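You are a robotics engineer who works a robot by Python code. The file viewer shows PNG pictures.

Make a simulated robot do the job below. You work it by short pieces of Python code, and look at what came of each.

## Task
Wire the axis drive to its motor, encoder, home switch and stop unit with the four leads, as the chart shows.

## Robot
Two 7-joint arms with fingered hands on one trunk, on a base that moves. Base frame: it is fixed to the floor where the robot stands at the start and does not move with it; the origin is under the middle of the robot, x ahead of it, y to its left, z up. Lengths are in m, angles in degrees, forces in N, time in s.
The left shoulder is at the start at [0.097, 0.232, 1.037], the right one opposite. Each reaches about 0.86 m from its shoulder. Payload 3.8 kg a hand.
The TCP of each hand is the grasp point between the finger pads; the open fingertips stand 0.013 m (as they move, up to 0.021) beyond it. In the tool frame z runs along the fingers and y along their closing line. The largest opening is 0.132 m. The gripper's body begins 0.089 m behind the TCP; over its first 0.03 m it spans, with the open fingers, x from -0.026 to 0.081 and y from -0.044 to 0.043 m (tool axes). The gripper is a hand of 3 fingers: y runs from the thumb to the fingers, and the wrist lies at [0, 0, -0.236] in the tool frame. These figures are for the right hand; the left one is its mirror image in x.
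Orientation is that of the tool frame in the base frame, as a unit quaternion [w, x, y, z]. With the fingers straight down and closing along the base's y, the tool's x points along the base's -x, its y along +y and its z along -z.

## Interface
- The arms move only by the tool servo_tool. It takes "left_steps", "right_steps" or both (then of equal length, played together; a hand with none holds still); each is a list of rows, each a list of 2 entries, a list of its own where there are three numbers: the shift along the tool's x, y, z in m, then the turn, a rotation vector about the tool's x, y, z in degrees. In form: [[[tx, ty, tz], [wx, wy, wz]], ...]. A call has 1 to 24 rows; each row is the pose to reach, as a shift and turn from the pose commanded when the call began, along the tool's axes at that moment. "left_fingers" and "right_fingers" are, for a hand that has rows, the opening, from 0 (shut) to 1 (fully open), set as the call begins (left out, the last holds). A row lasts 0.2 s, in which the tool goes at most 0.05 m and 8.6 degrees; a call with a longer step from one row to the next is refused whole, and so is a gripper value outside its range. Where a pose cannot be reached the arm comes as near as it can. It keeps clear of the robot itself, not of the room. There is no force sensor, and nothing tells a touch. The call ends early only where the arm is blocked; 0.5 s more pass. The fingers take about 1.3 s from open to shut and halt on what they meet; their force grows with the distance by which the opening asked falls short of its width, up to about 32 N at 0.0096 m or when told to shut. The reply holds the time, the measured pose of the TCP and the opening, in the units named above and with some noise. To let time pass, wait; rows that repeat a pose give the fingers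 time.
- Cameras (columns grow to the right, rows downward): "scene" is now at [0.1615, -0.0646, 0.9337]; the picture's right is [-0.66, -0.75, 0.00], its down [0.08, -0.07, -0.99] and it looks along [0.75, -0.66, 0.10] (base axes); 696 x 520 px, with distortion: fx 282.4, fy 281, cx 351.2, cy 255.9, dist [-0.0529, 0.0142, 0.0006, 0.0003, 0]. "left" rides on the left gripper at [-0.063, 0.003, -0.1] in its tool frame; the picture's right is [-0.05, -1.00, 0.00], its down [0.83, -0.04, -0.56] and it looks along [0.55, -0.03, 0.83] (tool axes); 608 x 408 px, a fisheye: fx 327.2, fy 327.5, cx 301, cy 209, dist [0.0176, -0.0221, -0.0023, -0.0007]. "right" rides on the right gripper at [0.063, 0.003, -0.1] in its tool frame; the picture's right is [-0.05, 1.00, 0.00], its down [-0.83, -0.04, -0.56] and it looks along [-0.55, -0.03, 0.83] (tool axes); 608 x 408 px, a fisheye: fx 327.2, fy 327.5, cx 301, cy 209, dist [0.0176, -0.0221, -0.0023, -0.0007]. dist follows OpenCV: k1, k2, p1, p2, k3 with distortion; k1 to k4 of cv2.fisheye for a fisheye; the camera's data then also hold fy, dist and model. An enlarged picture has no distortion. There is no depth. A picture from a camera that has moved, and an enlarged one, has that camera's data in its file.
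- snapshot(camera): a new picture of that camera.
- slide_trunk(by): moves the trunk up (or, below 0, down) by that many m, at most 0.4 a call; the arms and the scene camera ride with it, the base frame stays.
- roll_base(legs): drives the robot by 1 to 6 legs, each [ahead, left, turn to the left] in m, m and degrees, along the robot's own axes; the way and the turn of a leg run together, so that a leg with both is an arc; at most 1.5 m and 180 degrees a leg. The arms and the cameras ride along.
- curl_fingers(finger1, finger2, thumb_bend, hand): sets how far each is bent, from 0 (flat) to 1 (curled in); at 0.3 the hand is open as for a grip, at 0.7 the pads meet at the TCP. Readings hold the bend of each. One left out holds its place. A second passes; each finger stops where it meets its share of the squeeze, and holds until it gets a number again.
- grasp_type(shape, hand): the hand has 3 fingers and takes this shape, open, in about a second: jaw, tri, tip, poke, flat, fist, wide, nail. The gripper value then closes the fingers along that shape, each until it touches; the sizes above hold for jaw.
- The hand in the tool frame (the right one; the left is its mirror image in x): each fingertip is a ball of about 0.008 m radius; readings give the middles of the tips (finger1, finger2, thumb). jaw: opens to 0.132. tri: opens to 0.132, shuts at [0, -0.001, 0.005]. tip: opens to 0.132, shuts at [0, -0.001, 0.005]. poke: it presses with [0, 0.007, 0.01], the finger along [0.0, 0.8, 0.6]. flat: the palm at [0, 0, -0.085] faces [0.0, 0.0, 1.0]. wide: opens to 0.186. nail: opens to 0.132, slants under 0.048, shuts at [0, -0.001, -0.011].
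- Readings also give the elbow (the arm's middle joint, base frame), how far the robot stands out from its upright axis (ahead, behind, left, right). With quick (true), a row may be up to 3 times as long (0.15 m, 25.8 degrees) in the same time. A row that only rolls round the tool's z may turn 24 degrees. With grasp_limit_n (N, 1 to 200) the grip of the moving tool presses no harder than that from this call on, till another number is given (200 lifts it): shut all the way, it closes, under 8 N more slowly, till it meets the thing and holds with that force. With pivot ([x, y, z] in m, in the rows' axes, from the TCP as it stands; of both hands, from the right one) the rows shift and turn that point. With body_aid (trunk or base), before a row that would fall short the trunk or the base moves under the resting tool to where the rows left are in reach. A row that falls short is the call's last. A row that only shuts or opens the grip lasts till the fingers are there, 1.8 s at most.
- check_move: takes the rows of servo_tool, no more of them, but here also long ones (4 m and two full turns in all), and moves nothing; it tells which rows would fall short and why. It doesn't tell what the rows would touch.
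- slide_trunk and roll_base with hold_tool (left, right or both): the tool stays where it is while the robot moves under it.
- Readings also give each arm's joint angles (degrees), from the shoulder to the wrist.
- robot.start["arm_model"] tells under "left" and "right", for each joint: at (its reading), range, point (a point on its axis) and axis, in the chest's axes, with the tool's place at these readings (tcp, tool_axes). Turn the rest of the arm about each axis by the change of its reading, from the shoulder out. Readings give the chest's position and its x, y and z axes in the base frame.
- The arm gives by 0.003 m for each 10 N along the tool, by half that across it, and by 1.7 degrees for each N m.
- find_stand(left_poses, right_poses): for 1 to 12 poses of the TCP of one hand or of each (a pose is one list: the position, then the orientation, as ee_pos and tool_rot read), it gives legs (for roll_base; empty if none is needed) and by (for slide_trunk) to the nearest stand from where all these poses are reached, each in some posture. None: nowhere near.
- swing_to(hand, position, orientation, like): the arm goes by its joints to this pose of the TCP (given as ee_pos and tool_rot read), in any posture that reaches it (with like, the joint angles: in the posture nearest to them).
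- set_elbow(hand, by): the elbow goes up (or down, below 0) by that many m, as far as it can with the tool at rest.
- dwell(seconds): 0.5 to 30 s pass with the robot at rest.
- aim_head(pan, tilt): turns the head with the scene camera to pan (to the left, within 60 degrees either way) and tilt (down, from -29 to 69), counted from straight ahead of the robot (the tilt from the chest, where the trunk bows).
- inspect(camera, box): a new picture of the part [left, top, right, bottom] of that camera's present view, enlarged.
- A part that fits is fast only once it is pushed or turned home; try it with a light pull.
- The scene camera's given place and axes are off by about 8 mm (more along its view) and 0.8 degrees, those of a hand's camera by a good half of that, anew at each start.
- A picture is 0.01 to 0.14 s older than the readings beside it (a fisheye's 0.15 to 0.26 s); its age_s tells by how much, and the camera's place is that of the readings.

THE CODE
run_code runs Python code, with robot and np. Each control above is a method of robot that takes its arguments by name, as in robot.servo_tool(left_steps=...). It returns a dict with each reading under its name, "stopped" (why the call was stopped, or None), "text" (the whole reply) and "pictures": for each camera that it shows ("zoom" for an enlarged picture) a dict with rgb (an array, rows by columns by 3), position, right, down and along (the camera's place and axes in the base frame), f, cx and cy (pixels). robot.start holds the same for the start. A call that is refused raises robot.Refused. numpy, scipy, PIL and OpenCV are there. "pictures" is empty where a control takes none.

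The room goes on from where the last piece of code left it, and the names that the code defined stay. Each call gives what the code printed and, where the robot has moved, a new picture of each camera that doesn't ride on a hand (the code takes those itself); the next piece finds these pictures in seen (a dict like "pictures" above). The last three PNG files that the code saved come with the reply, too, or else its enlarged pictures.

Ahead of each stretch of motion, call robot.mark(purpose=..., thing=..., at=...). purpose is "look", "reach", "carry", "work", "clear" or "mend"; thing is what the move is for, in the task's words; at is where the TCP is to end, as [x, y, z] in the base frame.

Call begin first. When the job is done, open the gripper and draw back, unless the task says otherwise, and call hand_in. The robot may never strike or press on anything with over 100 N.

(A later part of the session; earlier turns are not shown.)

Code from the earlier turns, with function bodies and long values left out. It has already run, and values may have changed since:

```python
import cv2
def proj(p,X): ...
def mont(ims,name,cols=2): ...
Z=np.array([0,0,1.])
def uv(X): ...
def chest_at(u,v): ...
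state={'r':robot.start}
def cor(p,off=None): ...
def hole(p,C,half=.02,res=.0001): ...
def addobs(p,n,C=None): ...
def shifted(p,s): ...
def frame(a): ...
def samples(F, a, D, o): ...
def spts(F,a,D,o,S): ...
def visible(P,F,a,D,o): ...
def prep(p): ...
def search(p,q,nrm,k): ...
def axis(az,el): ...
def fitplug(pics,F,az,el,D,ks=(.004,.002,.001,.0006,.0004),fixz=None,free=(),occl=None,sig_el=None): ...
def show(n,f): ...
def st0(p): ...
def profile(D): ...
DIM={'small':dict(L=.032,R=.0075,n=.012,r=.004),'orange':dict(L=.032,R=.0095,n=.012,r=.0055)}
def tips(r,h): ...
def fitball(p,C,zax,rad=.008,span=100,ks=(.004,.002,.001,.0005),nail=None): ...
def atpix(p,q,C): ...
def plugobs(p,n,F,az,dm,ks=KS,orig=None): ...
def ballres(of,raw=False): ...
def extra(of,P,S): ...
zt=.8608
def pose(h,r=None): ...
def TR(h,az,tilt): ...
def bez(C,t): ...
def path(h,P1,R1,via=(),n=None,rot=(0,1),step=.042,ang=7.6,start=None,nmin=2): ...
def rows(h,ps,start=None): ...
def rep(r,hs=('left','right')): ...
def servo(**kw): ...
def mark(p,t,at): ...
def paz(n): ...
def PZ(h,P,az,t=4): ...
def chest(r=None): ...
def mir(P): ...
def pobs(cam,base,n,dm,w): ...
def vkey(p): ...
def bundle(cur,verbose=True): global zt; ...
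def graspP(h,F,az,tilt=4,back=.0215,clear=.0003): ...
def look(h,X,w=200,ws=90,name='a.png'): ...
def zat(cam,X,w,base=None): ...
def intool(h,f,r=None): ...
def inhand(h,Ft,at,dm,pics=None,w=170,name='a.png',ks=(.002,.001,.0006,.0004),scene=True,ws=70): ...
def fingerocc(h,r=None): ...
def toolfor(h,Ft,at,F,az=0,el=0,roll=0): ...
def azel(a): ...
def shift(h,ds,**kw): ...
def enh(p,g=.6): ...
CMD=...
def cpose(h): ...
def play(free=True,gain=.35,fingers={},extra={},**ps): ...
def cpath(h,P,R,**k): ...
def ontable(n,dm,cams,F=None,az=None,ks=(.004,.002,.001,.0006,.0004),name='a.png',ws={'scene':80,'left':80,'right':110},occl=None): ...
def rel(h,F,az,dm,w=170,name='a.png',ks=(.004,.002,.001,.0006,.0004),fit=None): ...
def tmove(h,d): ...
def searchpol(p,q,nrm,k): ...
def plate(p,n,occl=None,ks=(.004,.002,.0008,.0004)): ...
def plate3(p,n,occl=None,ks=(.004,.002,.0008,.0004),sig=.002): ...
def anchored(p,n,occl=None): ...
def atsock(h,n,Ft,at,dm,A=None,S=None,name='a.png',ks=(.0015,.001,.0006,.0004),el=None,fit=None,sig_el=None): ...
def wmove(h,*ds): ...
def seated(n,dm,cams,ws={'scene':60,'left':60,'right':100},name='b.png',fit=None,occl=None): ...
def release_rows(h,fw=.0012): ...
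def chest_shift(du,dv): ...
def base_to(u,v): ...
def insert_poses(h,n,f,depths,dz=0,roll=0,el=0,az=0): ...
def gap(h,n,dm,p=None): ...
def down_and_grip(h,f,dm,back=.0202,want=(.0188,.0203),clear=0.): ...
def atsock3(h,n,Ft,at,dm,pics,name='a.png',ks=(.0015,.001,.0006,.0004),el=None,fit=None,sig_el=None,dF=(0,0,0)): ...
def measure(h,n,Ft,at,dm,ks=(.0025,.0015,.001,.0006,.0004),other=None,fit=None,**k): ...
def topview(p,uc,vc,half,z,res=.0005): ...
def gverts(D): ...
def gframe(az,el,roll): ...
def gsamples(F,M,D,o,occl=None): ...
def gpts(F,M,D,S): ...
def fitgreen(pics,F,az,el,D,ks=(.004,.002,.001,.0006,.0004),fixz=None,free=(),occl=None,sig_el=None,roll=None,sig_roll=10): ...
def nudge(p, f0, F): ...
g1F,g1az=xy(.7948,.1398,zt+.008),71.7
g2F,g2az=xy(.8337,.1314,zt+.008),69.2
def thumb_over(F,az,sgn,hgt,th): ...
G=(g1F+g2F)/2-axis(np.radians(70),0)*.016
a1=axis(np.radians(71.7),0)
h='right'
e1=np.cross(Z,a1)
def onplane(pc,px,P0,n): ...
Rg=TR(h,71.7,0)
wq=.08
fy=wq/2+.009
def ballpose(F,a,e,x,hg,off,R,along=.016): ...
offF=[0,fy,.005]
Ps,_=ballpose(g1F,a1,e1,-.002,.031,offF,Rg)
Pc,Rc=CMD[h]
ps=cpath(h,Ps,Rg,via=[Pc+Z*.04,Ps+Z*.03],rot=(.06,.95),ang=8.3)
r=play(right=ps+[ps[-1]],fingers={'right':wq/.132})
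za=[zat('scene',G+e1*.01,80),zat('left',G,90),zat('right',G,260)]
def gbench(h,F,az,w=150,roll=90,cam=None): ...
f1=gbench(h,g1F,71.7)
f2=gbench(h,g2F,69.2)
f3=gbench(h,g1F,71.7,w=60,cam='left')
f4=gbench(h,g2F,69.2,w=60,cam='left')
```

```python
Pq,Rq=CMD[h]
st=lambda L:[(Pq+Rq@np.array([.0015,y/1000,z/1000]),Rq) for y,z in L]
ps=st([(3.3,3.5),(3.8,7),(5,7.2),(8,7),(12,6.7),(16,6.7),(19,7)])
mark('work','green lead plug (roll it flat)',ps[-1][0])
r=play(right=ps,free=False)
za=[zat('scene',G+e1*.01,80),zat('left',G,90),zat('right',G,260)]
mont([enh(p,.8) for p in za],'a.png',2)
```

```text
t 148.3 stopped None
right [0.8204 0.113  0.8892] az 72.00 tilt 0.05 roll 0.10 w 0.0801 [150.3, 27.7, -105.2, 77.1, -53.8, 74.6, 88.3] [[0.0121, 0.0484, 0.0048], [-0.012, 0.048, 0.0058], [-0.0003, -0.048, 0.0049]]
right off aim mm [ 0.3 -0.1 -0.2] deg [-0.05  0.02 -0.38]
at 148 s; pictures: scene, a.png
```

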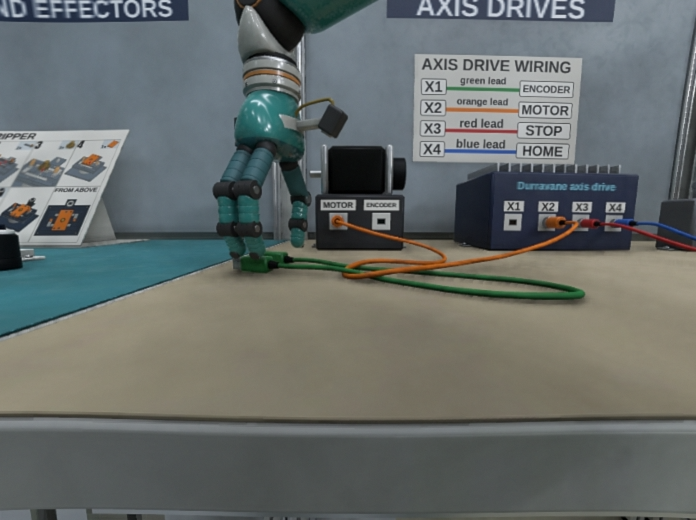

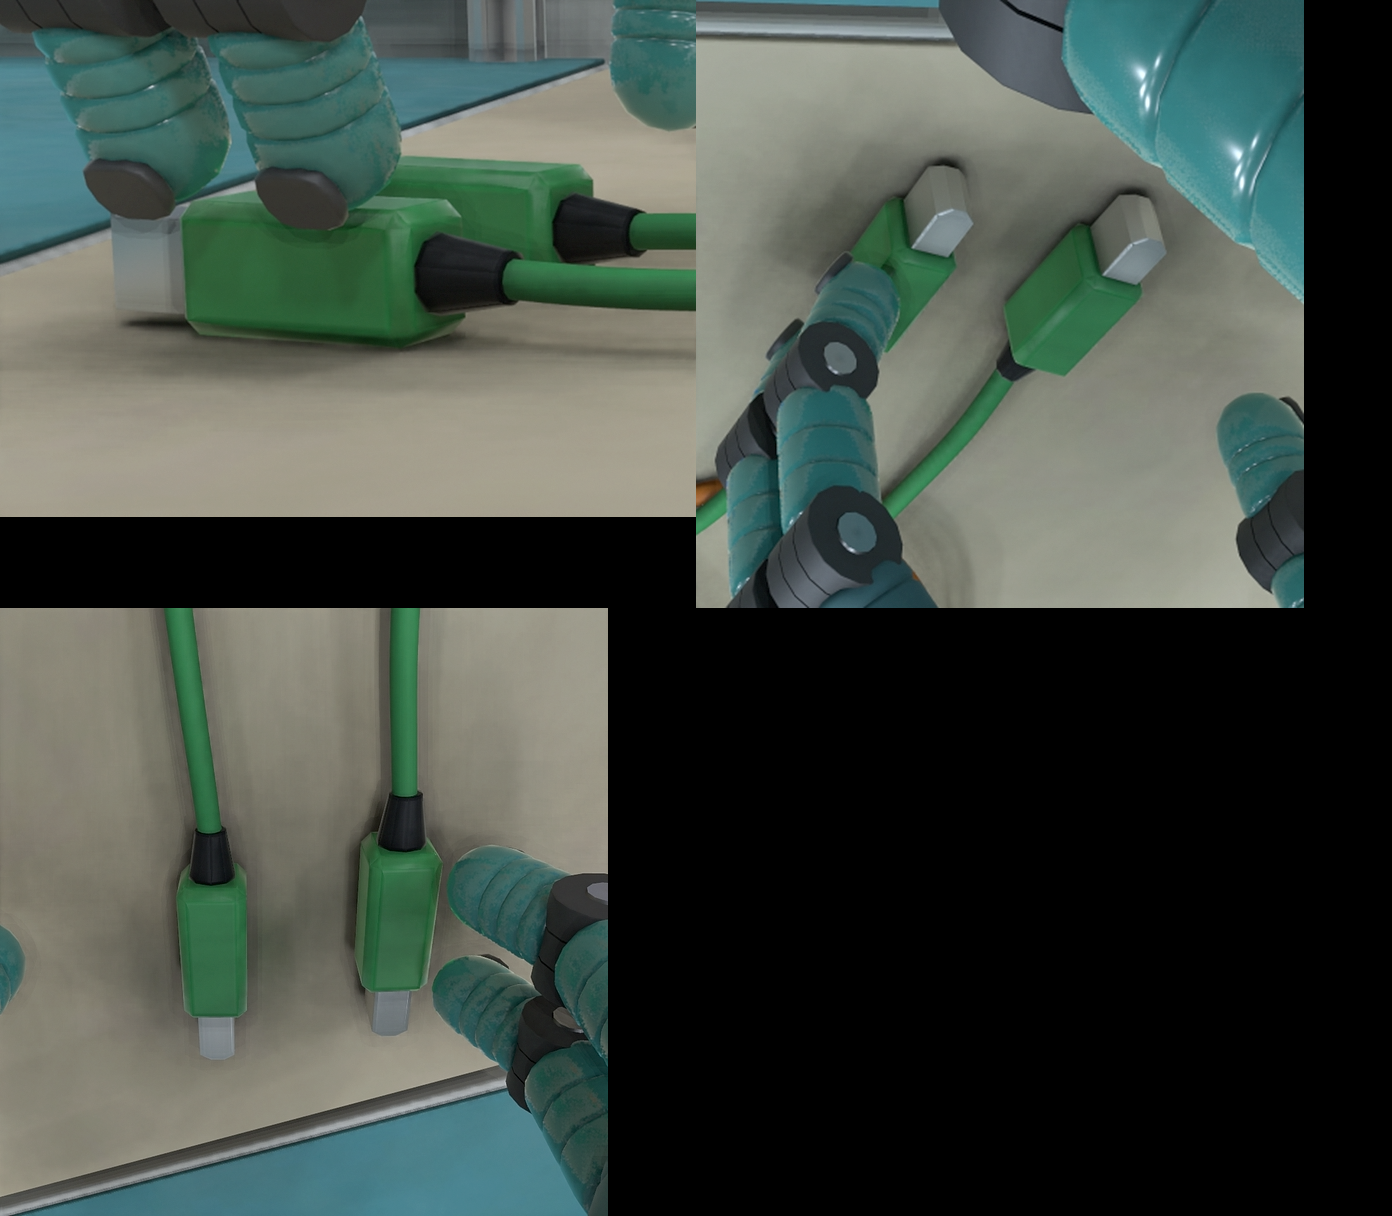

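```python
ps=st([(15,4),(8.5,4),(7,7),(7,10.5),(7,11)])
mark('mend','green lead plug (roll it flat)',ps[-1][0])
r=play(right=ps,free=False)
za=[zat('scene',G+e1*.015,60),zat('left',G,90),zat('right',G,260)]
mont([enh(p,.8) for p in za],'a.png',2)
```

```text
t 149.5 stopped None
right [0.8324 0.1093 0.8885] az 71.95 tilt 0.34 roll 0.48 w 0.0800 [149.2, 27.8, -105.2, 74.7, -53.9, 75.4, 86.1] [[0.0121, 0.0484, 0.0048], [-0.012, 0.048, 0.0058], [-0.0003, -0.048, 0.0049]]
right off aim mm [0.9 0.1 3.2] deg [-0.42 -0.27 -0.33]
at 150 s; pictures: scene, a.png
```

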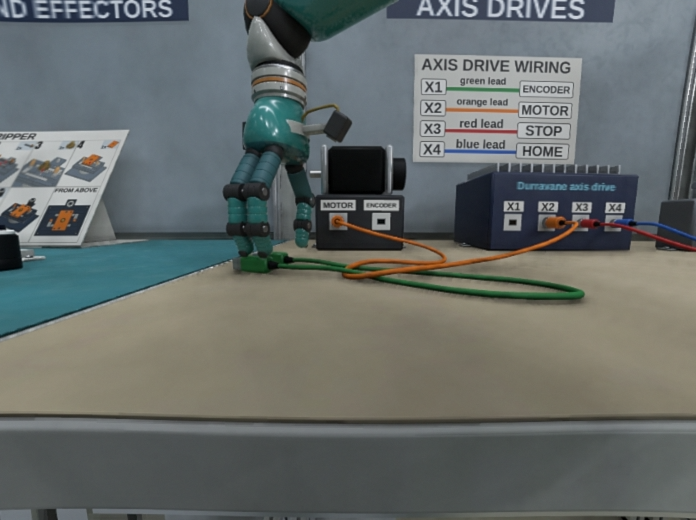

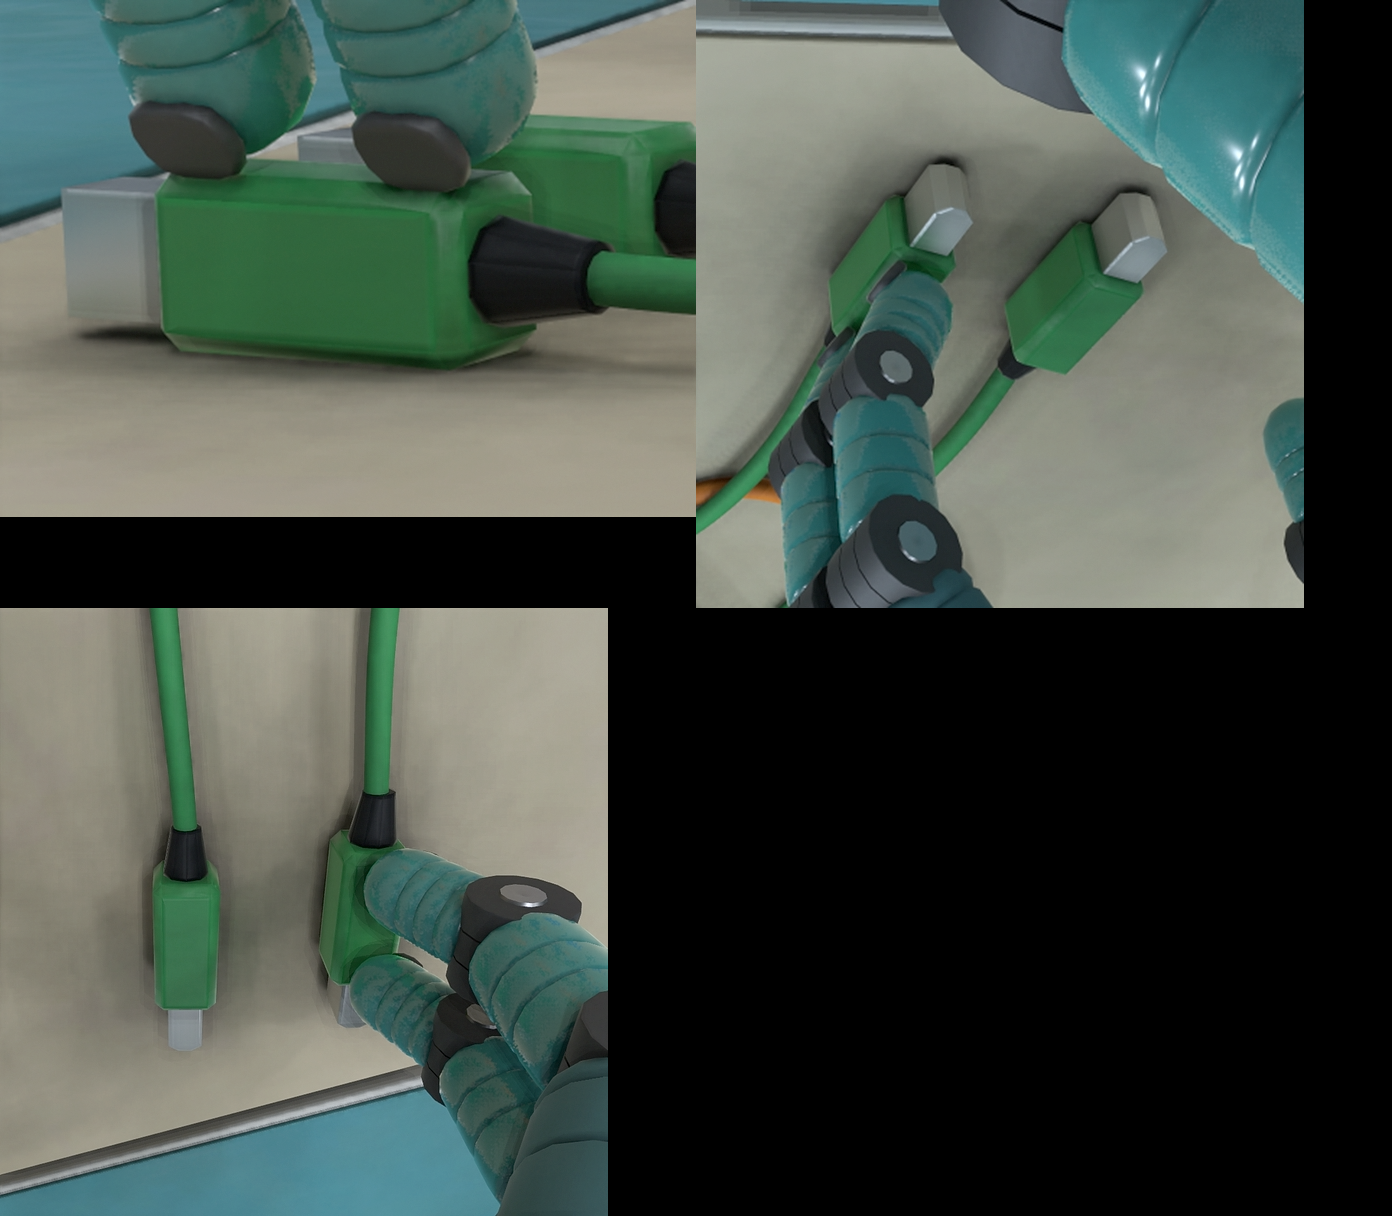

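```python
ps=st([(9,10.6),(12,10.2),(15,10.2),(18,10.9),(20.5,11.8)])
mark('work','green lead plug (roll it flat)',ps[-1][0])
r=play(right=ps,free=False)
za=[zat('scene',G+e1*.02,60),zat('left',G+e1*.01,90),zat('right',G+e1*.01,260)]
mont([enh(p,.8) for p in za],'a.png',2)
```

```text
t 151.0 stopped None
right [0.8183 0.113  0.8867] az 71.85 tilt 0.19 roll 0.42 w 0.0809 [149.9, 27.9, -105.1, 77.6, -54.0, 74.2, 88.6] [[0.0121, 0.0484, 0.0048], [-0.0114, 0.0491, 0.0054], [0.0001, -0.0488, 0.0049]]
right off aim mm [-0.4 -0.5  2.1] deg [-0.36 -0.12 -0.22]
at 151 s; pictures: scene, a.png
```

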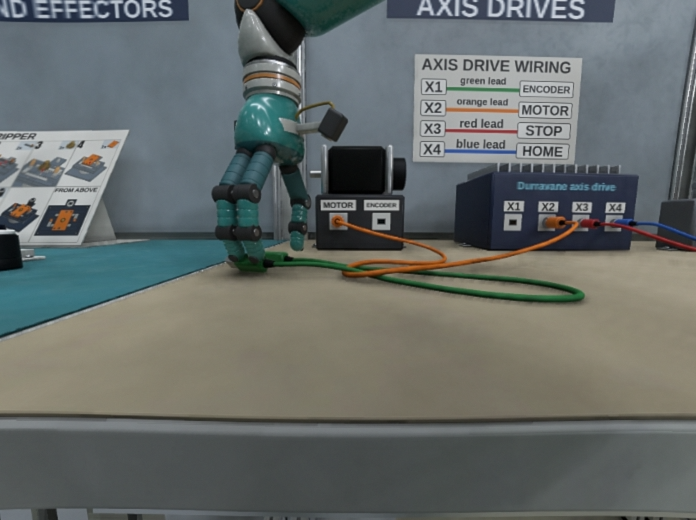

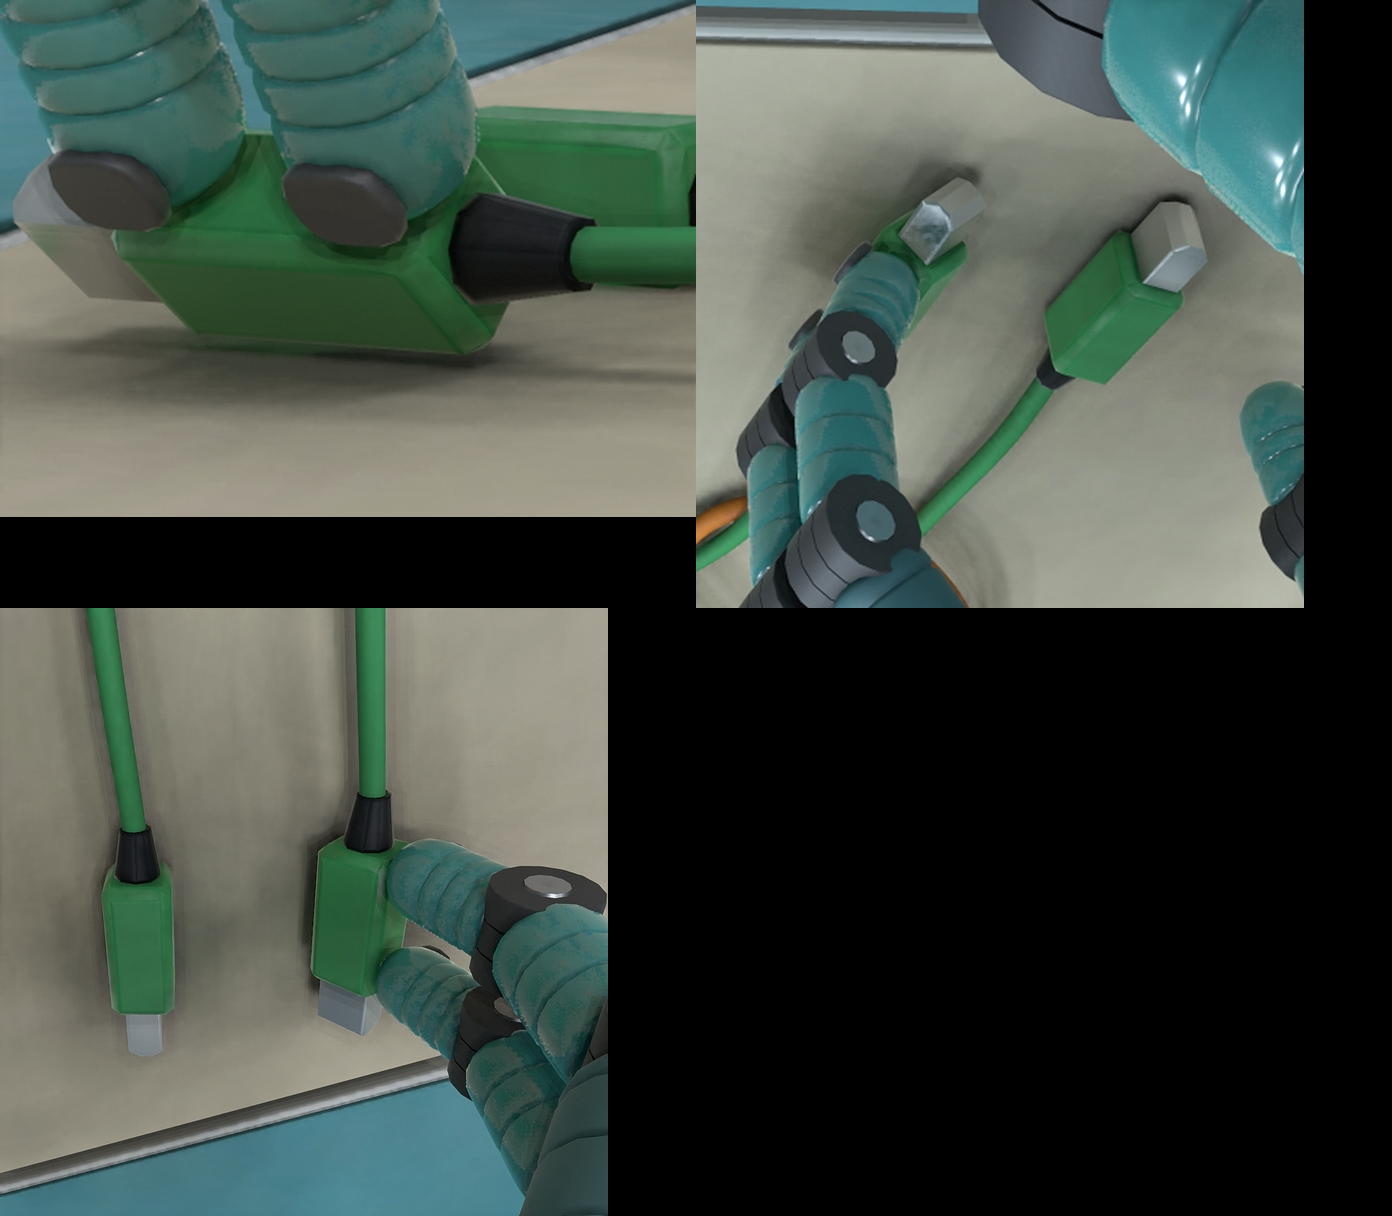

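```python
ps=st([(23.5,13),(26.5,14.3),(29.5,15),(33,15),(37,13.5),(39,9)])
mark('work','green lead plug (roll it flat)',ps[-1][0])
r=play(right=ps,free=False)
za=[zat('scene',G+e1*.02,80),zat('left',G+e1*.01,90),zat('right',G+e1*.01,260)]
mont([enh(p,.8) for p in za],'a.png',2)
```

```text
t 152.7 stopped None
right [0.802  0.1193 0.8887] az 71.96 tilt 0.20 roll 0.16 w 0.0801 [151.2, 27.7, -104.7, 80.8, -54.1, 73.2, 91.6] [[0.0121, 0.0484, 0.0048], [-0.0113, 0.0478, 0.0058], [0.0001, -0.0488, 0.0049]]
right off aim mm [0.9 0.  1.3] deg [-0.11 -0.13 -0.33]
at 153 s; pictures: scene, a.png
```

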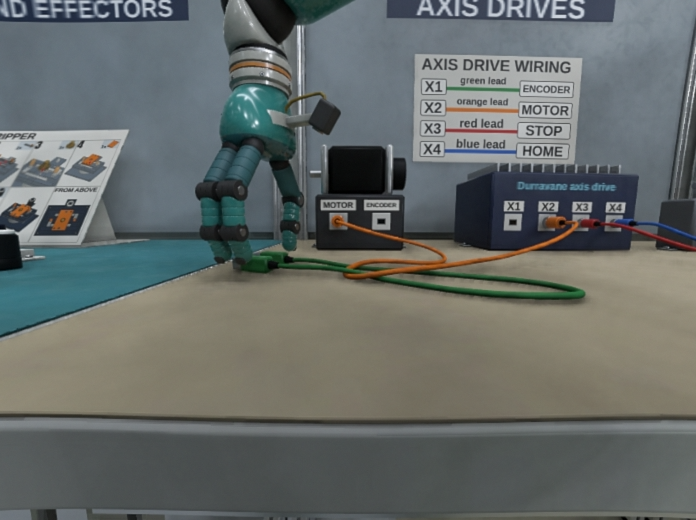

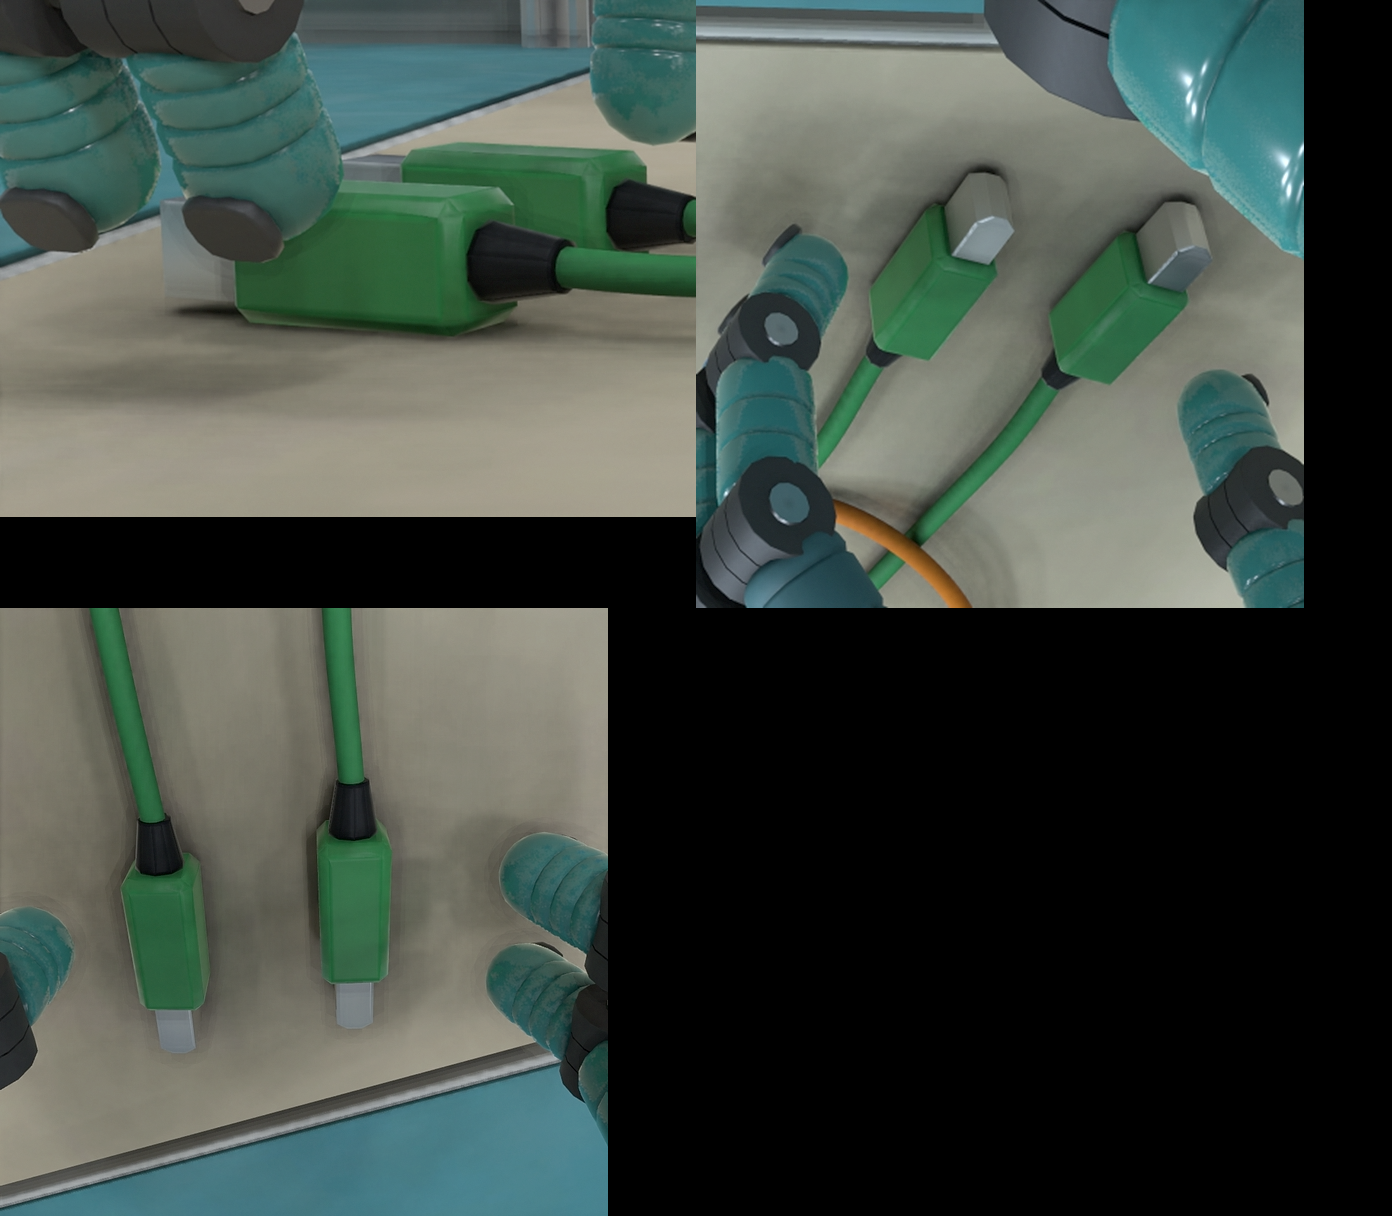

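```python
mark('mend','green lead plug (roll it flat)',st([(44,11)])[0][0])
r=play(right=st([(41,3)]),free=False)
ps=st([(43,2.5),(44,2.5),(44,2.5),(44,4),(44,8),(44,11)])
r=play(right=ps,fingers={'right':.006/.132},free=False)
za=[zat('scene',G+e1*.015,60),zat('left',G,90),zat('right',G+e1*.015,260)]
mont([enh(p,.8) for p in za],'a.png',2)
```

```text
t 153.3 stopped None
right [0.8009 0.1208 0.8939] az 71.96 tilt 0.15 roll 0.06 w 0.0801 [152.6, 27.6, -105.7, 80.6, -52.5, 73.1, 91.1] [[0.0121, 0.0484, 0.0048], [-0.0113, 0.0478, 0.0058], [0.0001, -0.0488, 0.0049]]
right off aim mm [1.7 0.9 0.5] deg [-0.   -0.08 -0.33]
t 154.9 stopped None
right [0.7976 0.1197 0.8861] az 71.96 tilt 0.20 roll 0.16 w 0.0078 [152.2, 27.5, -105.8, 81.4, -52.9, 72.2, 91.6] [[0.0122, 0.005, 0.0012], [-0.012, 0.0039, 0.0007], [0.0002, -0.0016, -0.0021]]
right off aim mm [ 1.2 -1.2  0.7] deg [-0.11 -0.13 -0.33]
at 155 s; pictures: scene, a.png
```

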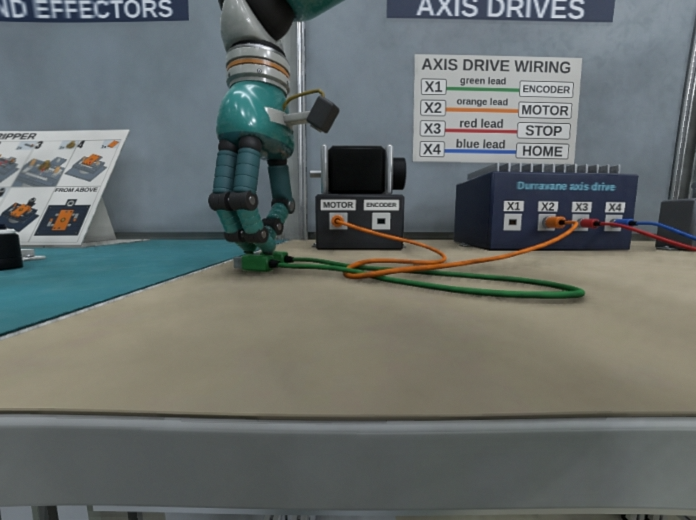

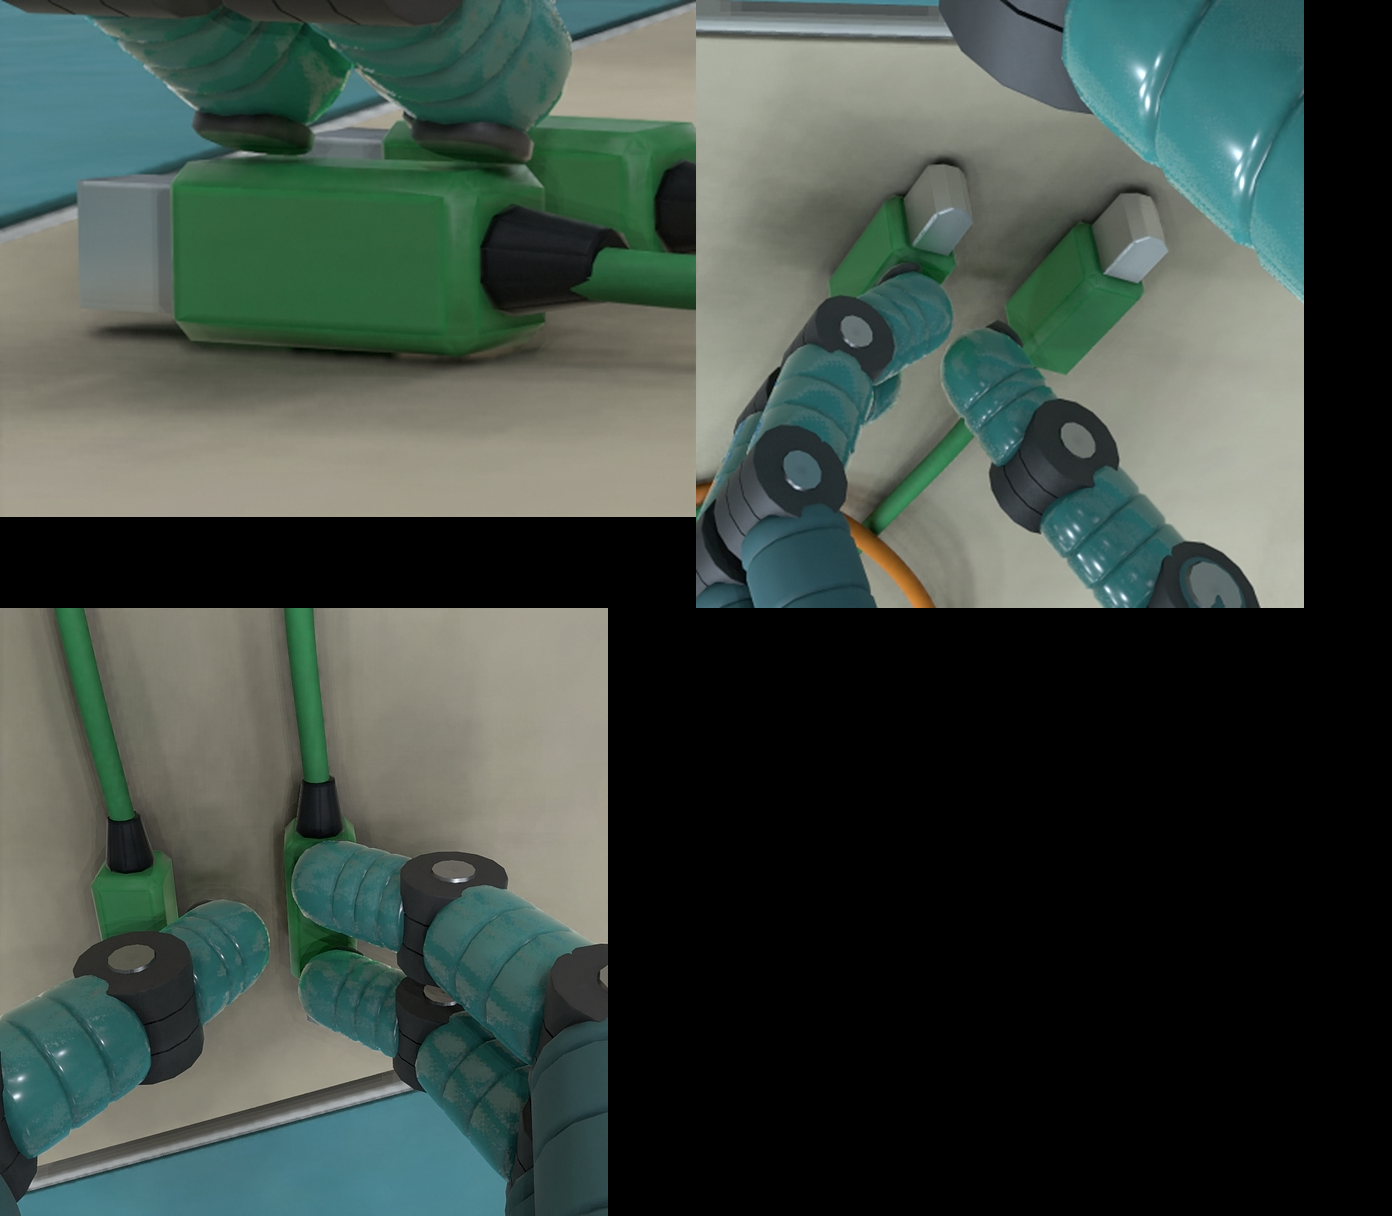

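```python
mark('mend','green lead plug (roll it flat)',st([(44,3)])[0][0])
r=play(right=st([(44,-3)]),free=False)
r=robot.grasp_type(shape='jaw',hand='right');state['r']=r;print(r['text'][:200])
ps=st([(44,-3),(44,-3),(44,-3),(44,-3),(44,-2),(44,1),(44,4)])
r=play(right=ps,fingers={'right':.006/.132},free=False)
za=[zat('scene',G+e1*.015,60),zat('left',G,90),zat('right',G+e1*.015,260)]
mont([enh(p,.8) for p in za],'a.png',2)
```

```text
t 155.6 stopped None
right [0.7975 0.12   0.9009] az 71.96 tilt 0.15 roll 0.06 w 0.0066 [153.1, 27.9, -105.1, 80.7, -52.3, 73.8, 91.2] [[0.012, 0.0109, 0.0045], [-0.0123, 0.0101, 0.0051], [-0.0001, -0.0117, 0.004]]
right off aim mm [ 1.1 -0.9  1.5] deg [-0.   -0.08 -0.33]
clock: 156.5
left_ee_pos: [0.8094, 0.0459, 1.0106]
left_tool_rot: [-0.031, -0.54, 0.841, -0.019]
left_gripper_width: 0.0284
left_shape: jaw
left_bend: [0.61, 0.61, 0.62]
left_fingertips: [[-0.0125, 0.
t 160.4 stopped None
right [0.7982 0.1207 0.8921] az 71.85 tilt 0.21 roll -0.09 w 0.0059 [152.6, 27.6, -105.4, 81.2, -52.7, 73.0, 91.7] [[0.0116, 0.0099, 0.0054], [-0.0126, 0.0111, 0.0048], [0.0003, -0.0118, 0.0039]]
right off aim mm [ 1.8 -0.2 -0.3] deg [ 0.15 -0.14 -0.23]
at 160 s; pictures: scene, a.png
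```

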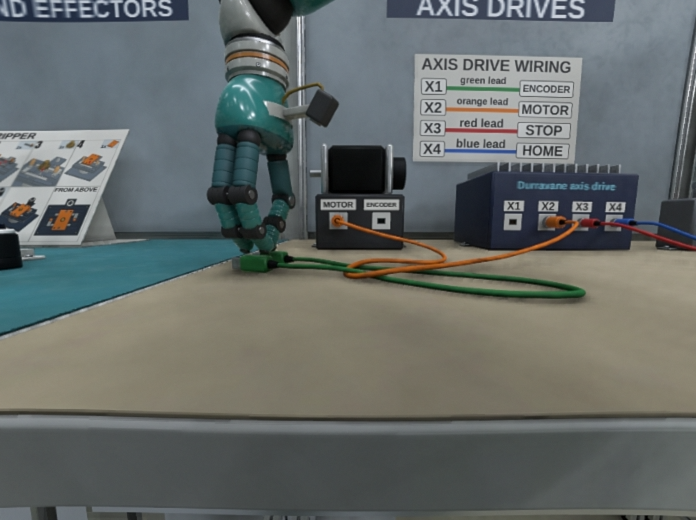

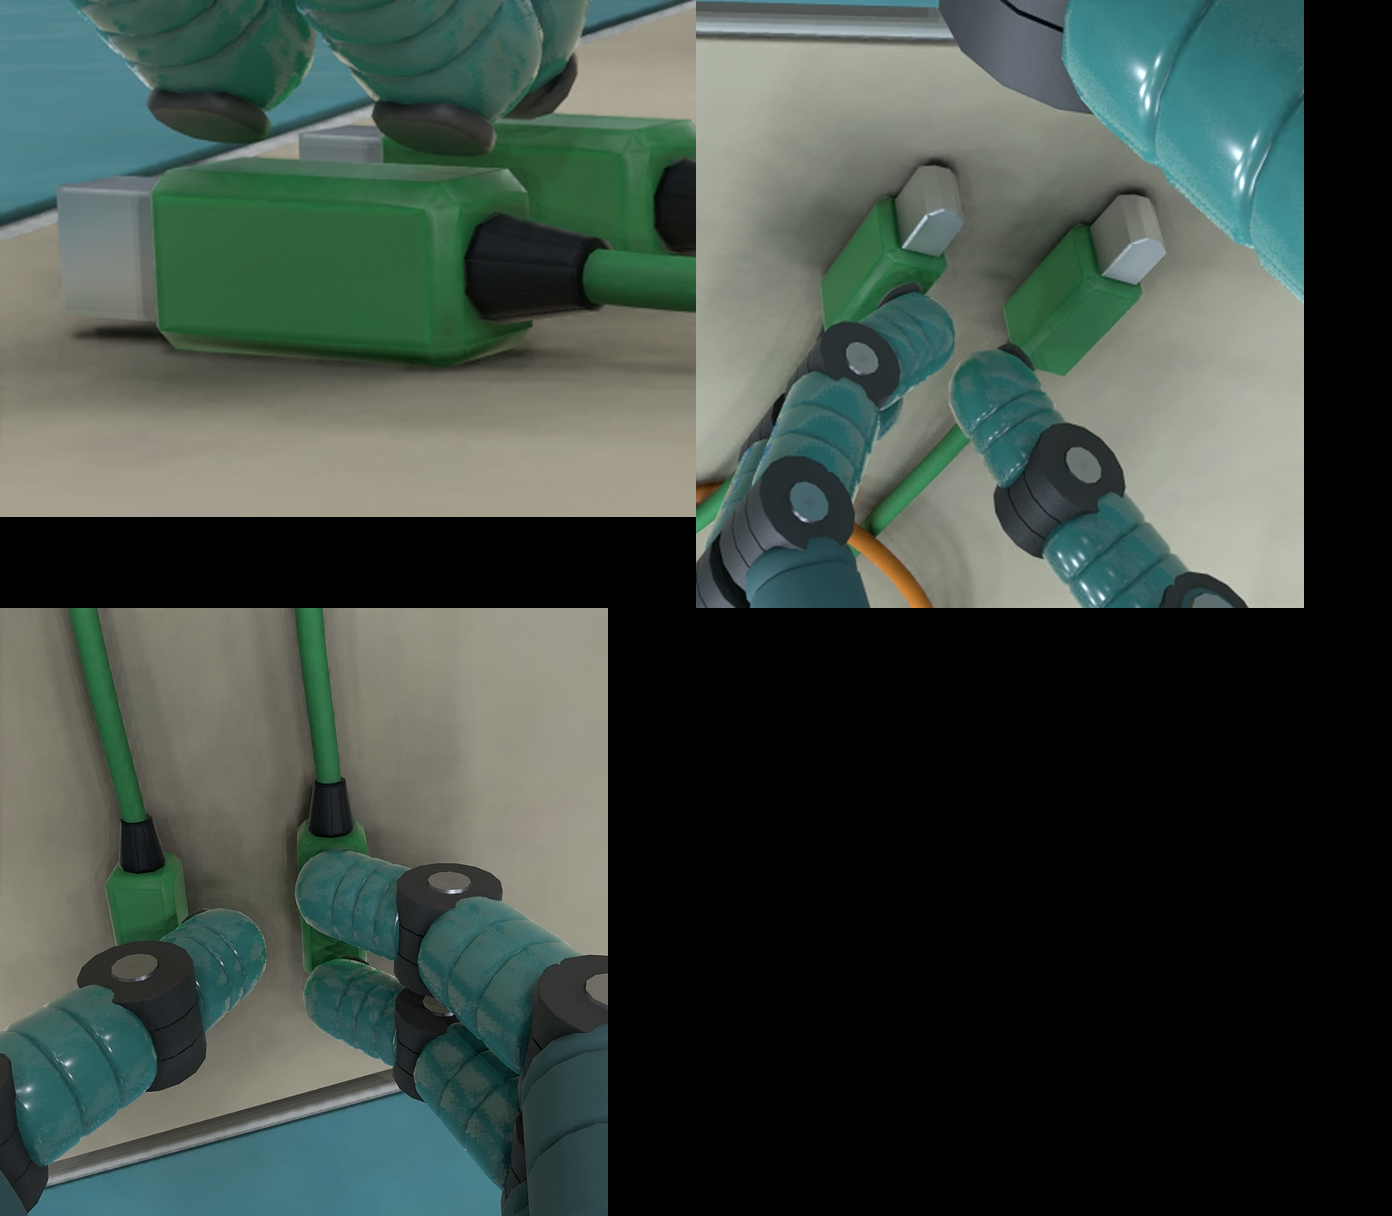

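```python
f1=gbench(h,g1F+e1*.001,71.2);f3=gbench(h,g1F+e1*.001,71.2,w=60,cam='left')
T=tips(state['r'],h)[0]
A=zat('scene',T[0]*.5+T[1]*.5-Z*.012,55);Ac=cor(A)
f=fitgreen([A],f3['F'],f3['az'],0,DIM['green'],sig_el=.1,sig_roll=.5);show('scene',f)
im=f['ims'][0].copy()
for Tk in T:
  for t in np.linspace(0,2*np.pi,40):
    w=proj(Ac,(Tk+.008*(np.cos(t)*Ac['right']+np.sin(t)*Ac['down']))[None])[0];cv2.circle(im,(int(w[0]),int(w[1])),2,(255,0,0),-1)
mont([im]+f1['ims']+f3['ims'],'a.png',3);print(A['f']/((T[0]-Ac['position'])@Ac['along'])/1000,'px/mm')
```

```text
roll 93.8
right [0.7917 0.1369 0.8689] az 71.3 el 0.0 med 0.08mm inl 0.75 n 44 {'L': 32.0, 'A': 8.0, 'B': 6.2, 'n': 13.0, 'a': 6.0, 'b': 4.0, 'R': 5.9}
in tool: F mm [-13.3  11.3  23.2] yaw -0.6 pitch 0.2 rear [18.7 11.6 23.1]
roll 90.6
left [0.7923 0.139  0.8689] az 70.8 el -0.0 med 0.08mm inl 0.90 n 68 {'L': 32.0, 'A': 8.0, 'B': 6.2, 'n': 13.0, 'a': 6.0, 'b': 4.0, 'R': 5.9}
in tool: F mm [-15.4  11.4  23.2] yaw -1.1 pitch 0.2 rear [16.6 11.9 23.1]
roll 89.9
scene [0.7946 0.1395 0.8692] az 71.7 el -0.0 med 0.07mm inl 0.93 n 111 {'L': 32.0, 'A': 8.0, 'B': 6.2, 'n': 13.0, 'a': 6.0, 'b': 4.0, 'R': 5.9}
12.657049177735173 px/mm
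at 160 s; pictures: none, as the robot has not moved
```

View /workdir/runs/start0/a.png

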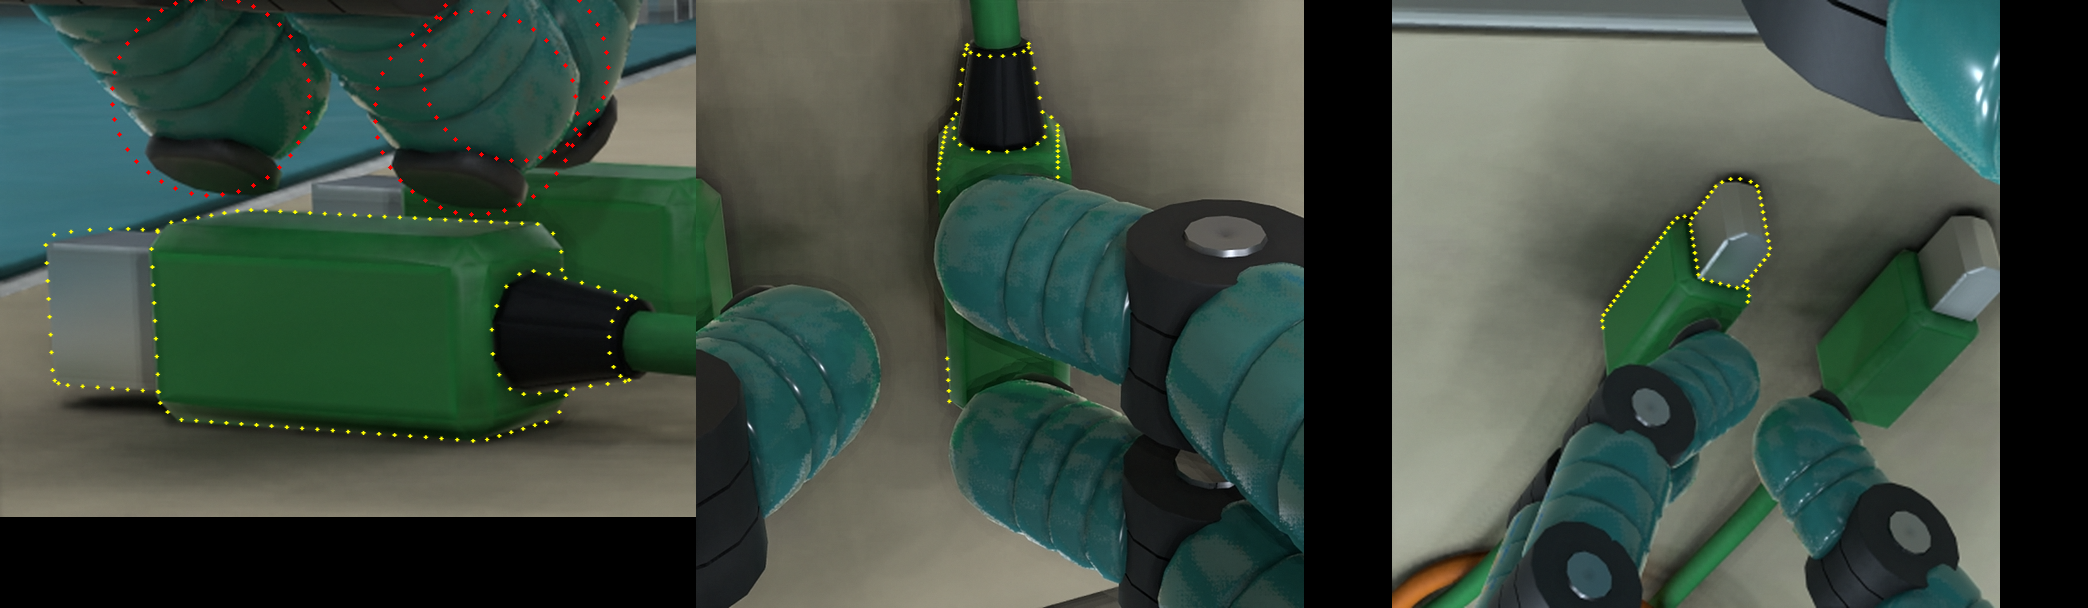

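```python
Pq,Rq=CMD[h]
sw=lambda L,dx=.0012:[(Pq+Rq@np.array([dx,(x+36.5)/1000,(27.3-hg)/1000]),Rq) for x,hg in L]
ps=sw([(-29,27.3),(-24,26),(-23,20),(-22.5,15),(-21.5,14.5),(-19.5,15.3),(-17,17.3),(-14.4,19),(-11,20.2),(-7,20.9),(-2.5,21),(3,20.8),(7,20.3)])
mark('mend','green lead plug (roll it flat)',ps[-1][0])
r=play(right=ps,fingers={'right':.02/.132},free=False)
za=[zat('scene',G+e1*.025,70),zat('left',G+e1*.01,90),zat('right',G+e1*.025,260)]
mont([enh(p,.8) for p in za],'a.png',2)
```

```text
t 163.3 stopped None
right [0.7556 0.1326 0.8862] az 71.85 tilt 0.21 roll -0.09 w 0.0206 [154.8, 27.0, -104.6, 88.5, -53.0, 69.5, 98.9] [[0.0125, 0.018, 0.0056], [-0.0118, 0.0176, 0.0051], [-0.0001, -0.0195, 0.0042]]
right off aim mm [ 0.9 -0.9  0.8] deg [ 0.15 -0.14 -0.23]
at 163 s; pictures: scene, a.png
```

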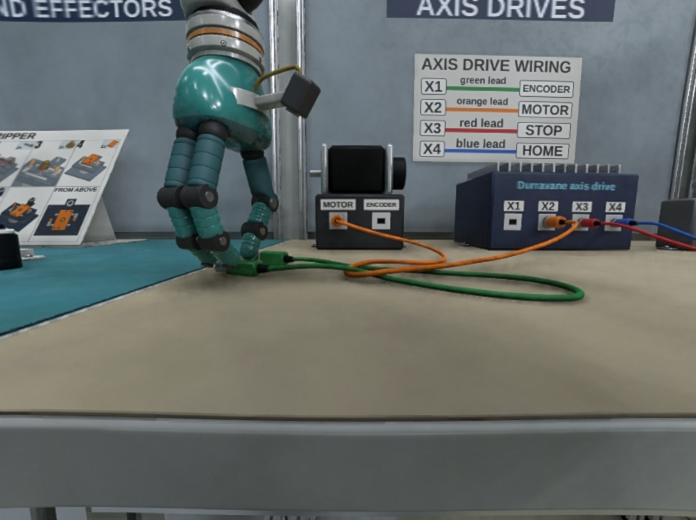

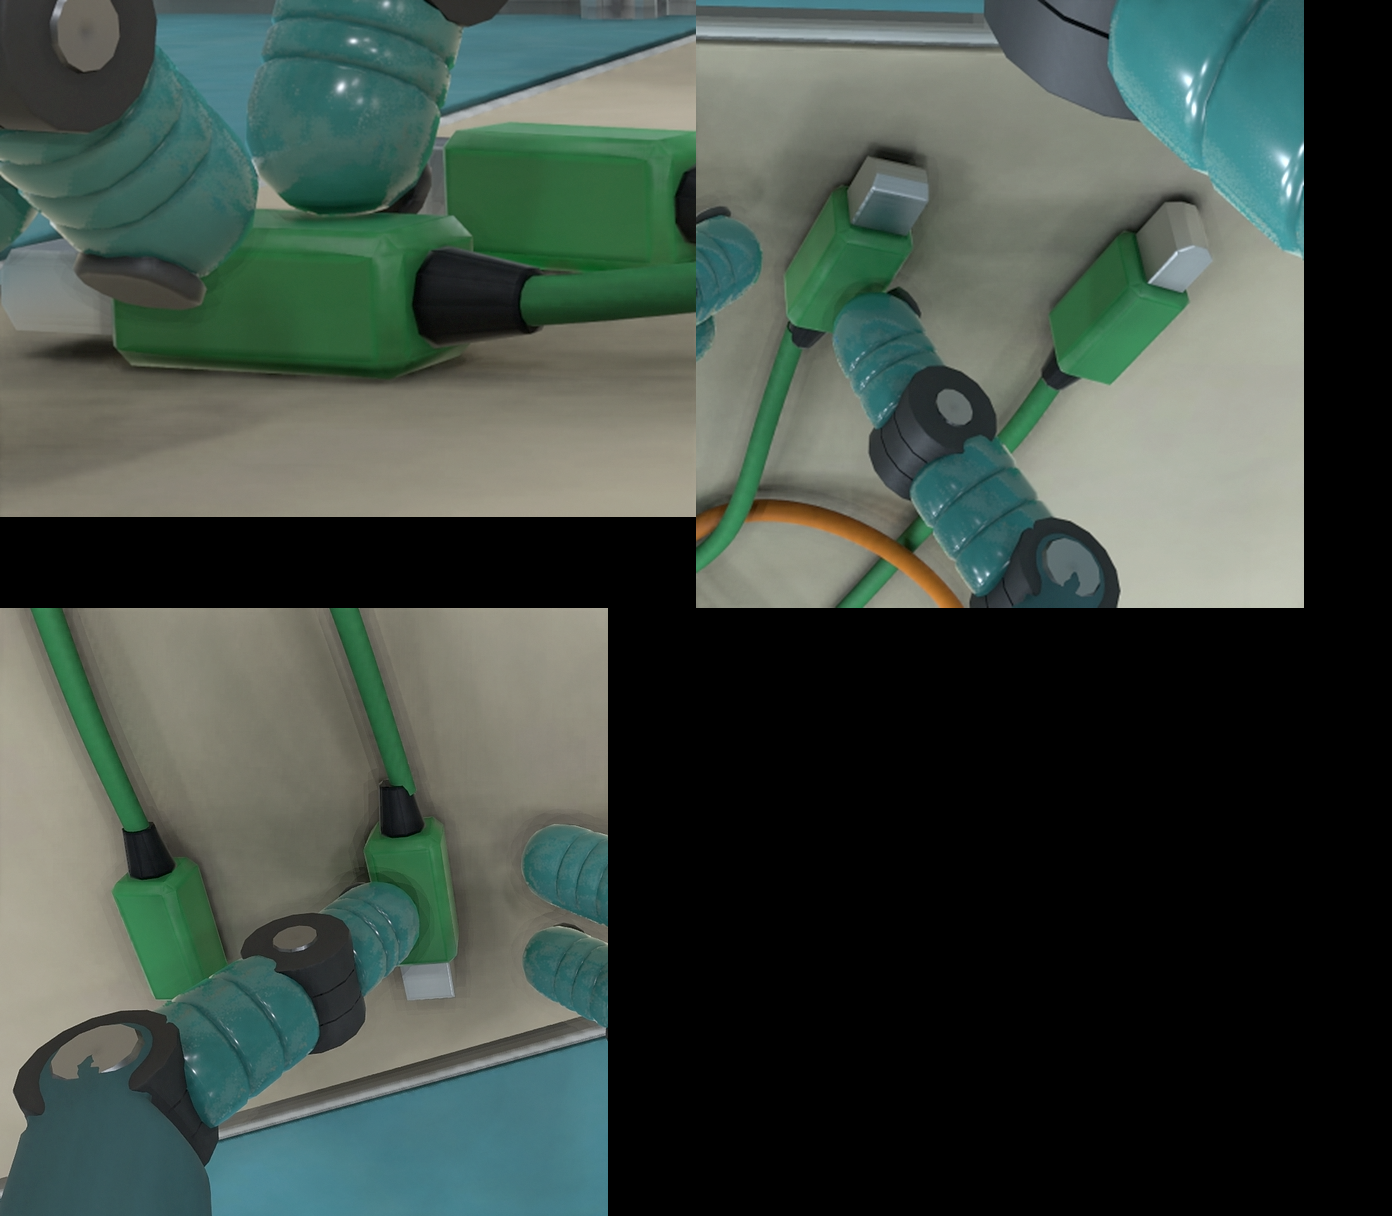

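```python
g1n=g1F+e1*.0165;g1n[2]=zt+.0062
T=tips(state['r'],h)[0]
def ballocc(T,rad=.0115):
    def oc(P,o):
        d=(P-o)/np.linalg.norm(P-o,axis=1)[:,None];m=np.zeros(len(P),bool)
        for Tk in T: m|=(np.linalg.norm(np.cross(Tk-o,d),axis=1)<rad)&(d@(Tk-o)<np.linalg.norm(P-o,axis=1))
        return m
    return oc
f1=gbench(h,g1n,72,roll=0);f3=gbench(h,g1n,72,w=60,cam='left',roll=0)
A=zat('scene',g1n-a1*.014+Z*.003,48)
f=fitgreen([A],f3['F'],f3['az'],0,DIM['green'],sig_el=3,roll=0,occl=fingerocc(h));show('scene',f)
mont([cv2.resize(enh(A,.7),None,fx=1.17,fy=1.17)]+f['ims']+f1['ims']+f3['ims'],'a.png',2)
```

```text
roll 0.3
right [0.7808 0.1399 0.8671] az 59.3 el 0.0 med 0.13mm inl 0.61 n 33 {'L': 32.0, 'A': 8.0, 'B': 6.2, 'n': 13.0, 'a': 6.0, 'b': 4.0, 'R': 5.9}
in tool: F mm [-14.7 -21.6  19.2] yaw -12.5 pitch 0.2 rear [ 16.5 -14.7  19.1]
roll -1.7
left [0.775  0.1429 0.8671] az 74.1 el -0.0 med 0.08mm inl 0.87 n 93 {'L': 32.0, 'A': 8.0, 'B': 6.2, 'n': 13.0, 'a': 6.0, 'b': 4.0, 'R': 5.9}
in tool: F mm [-15.8 -15.1  19.2] yaw 2.3 pitch 0.2 rear [ 16.2 -16.4  19.1]
roll -8.1
scene [0.7763 0.1454 0.8677] az 76.2 el -0.4 med 0.04mm inl 0.93 n 60 {'L': 32.0, 'A': 8.0, 'B': 6.2, 'n': 13.0, 'a': 6.0, 'b': 4.0, 'R': 5.9}
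at 163 s; pictures: a.png
```

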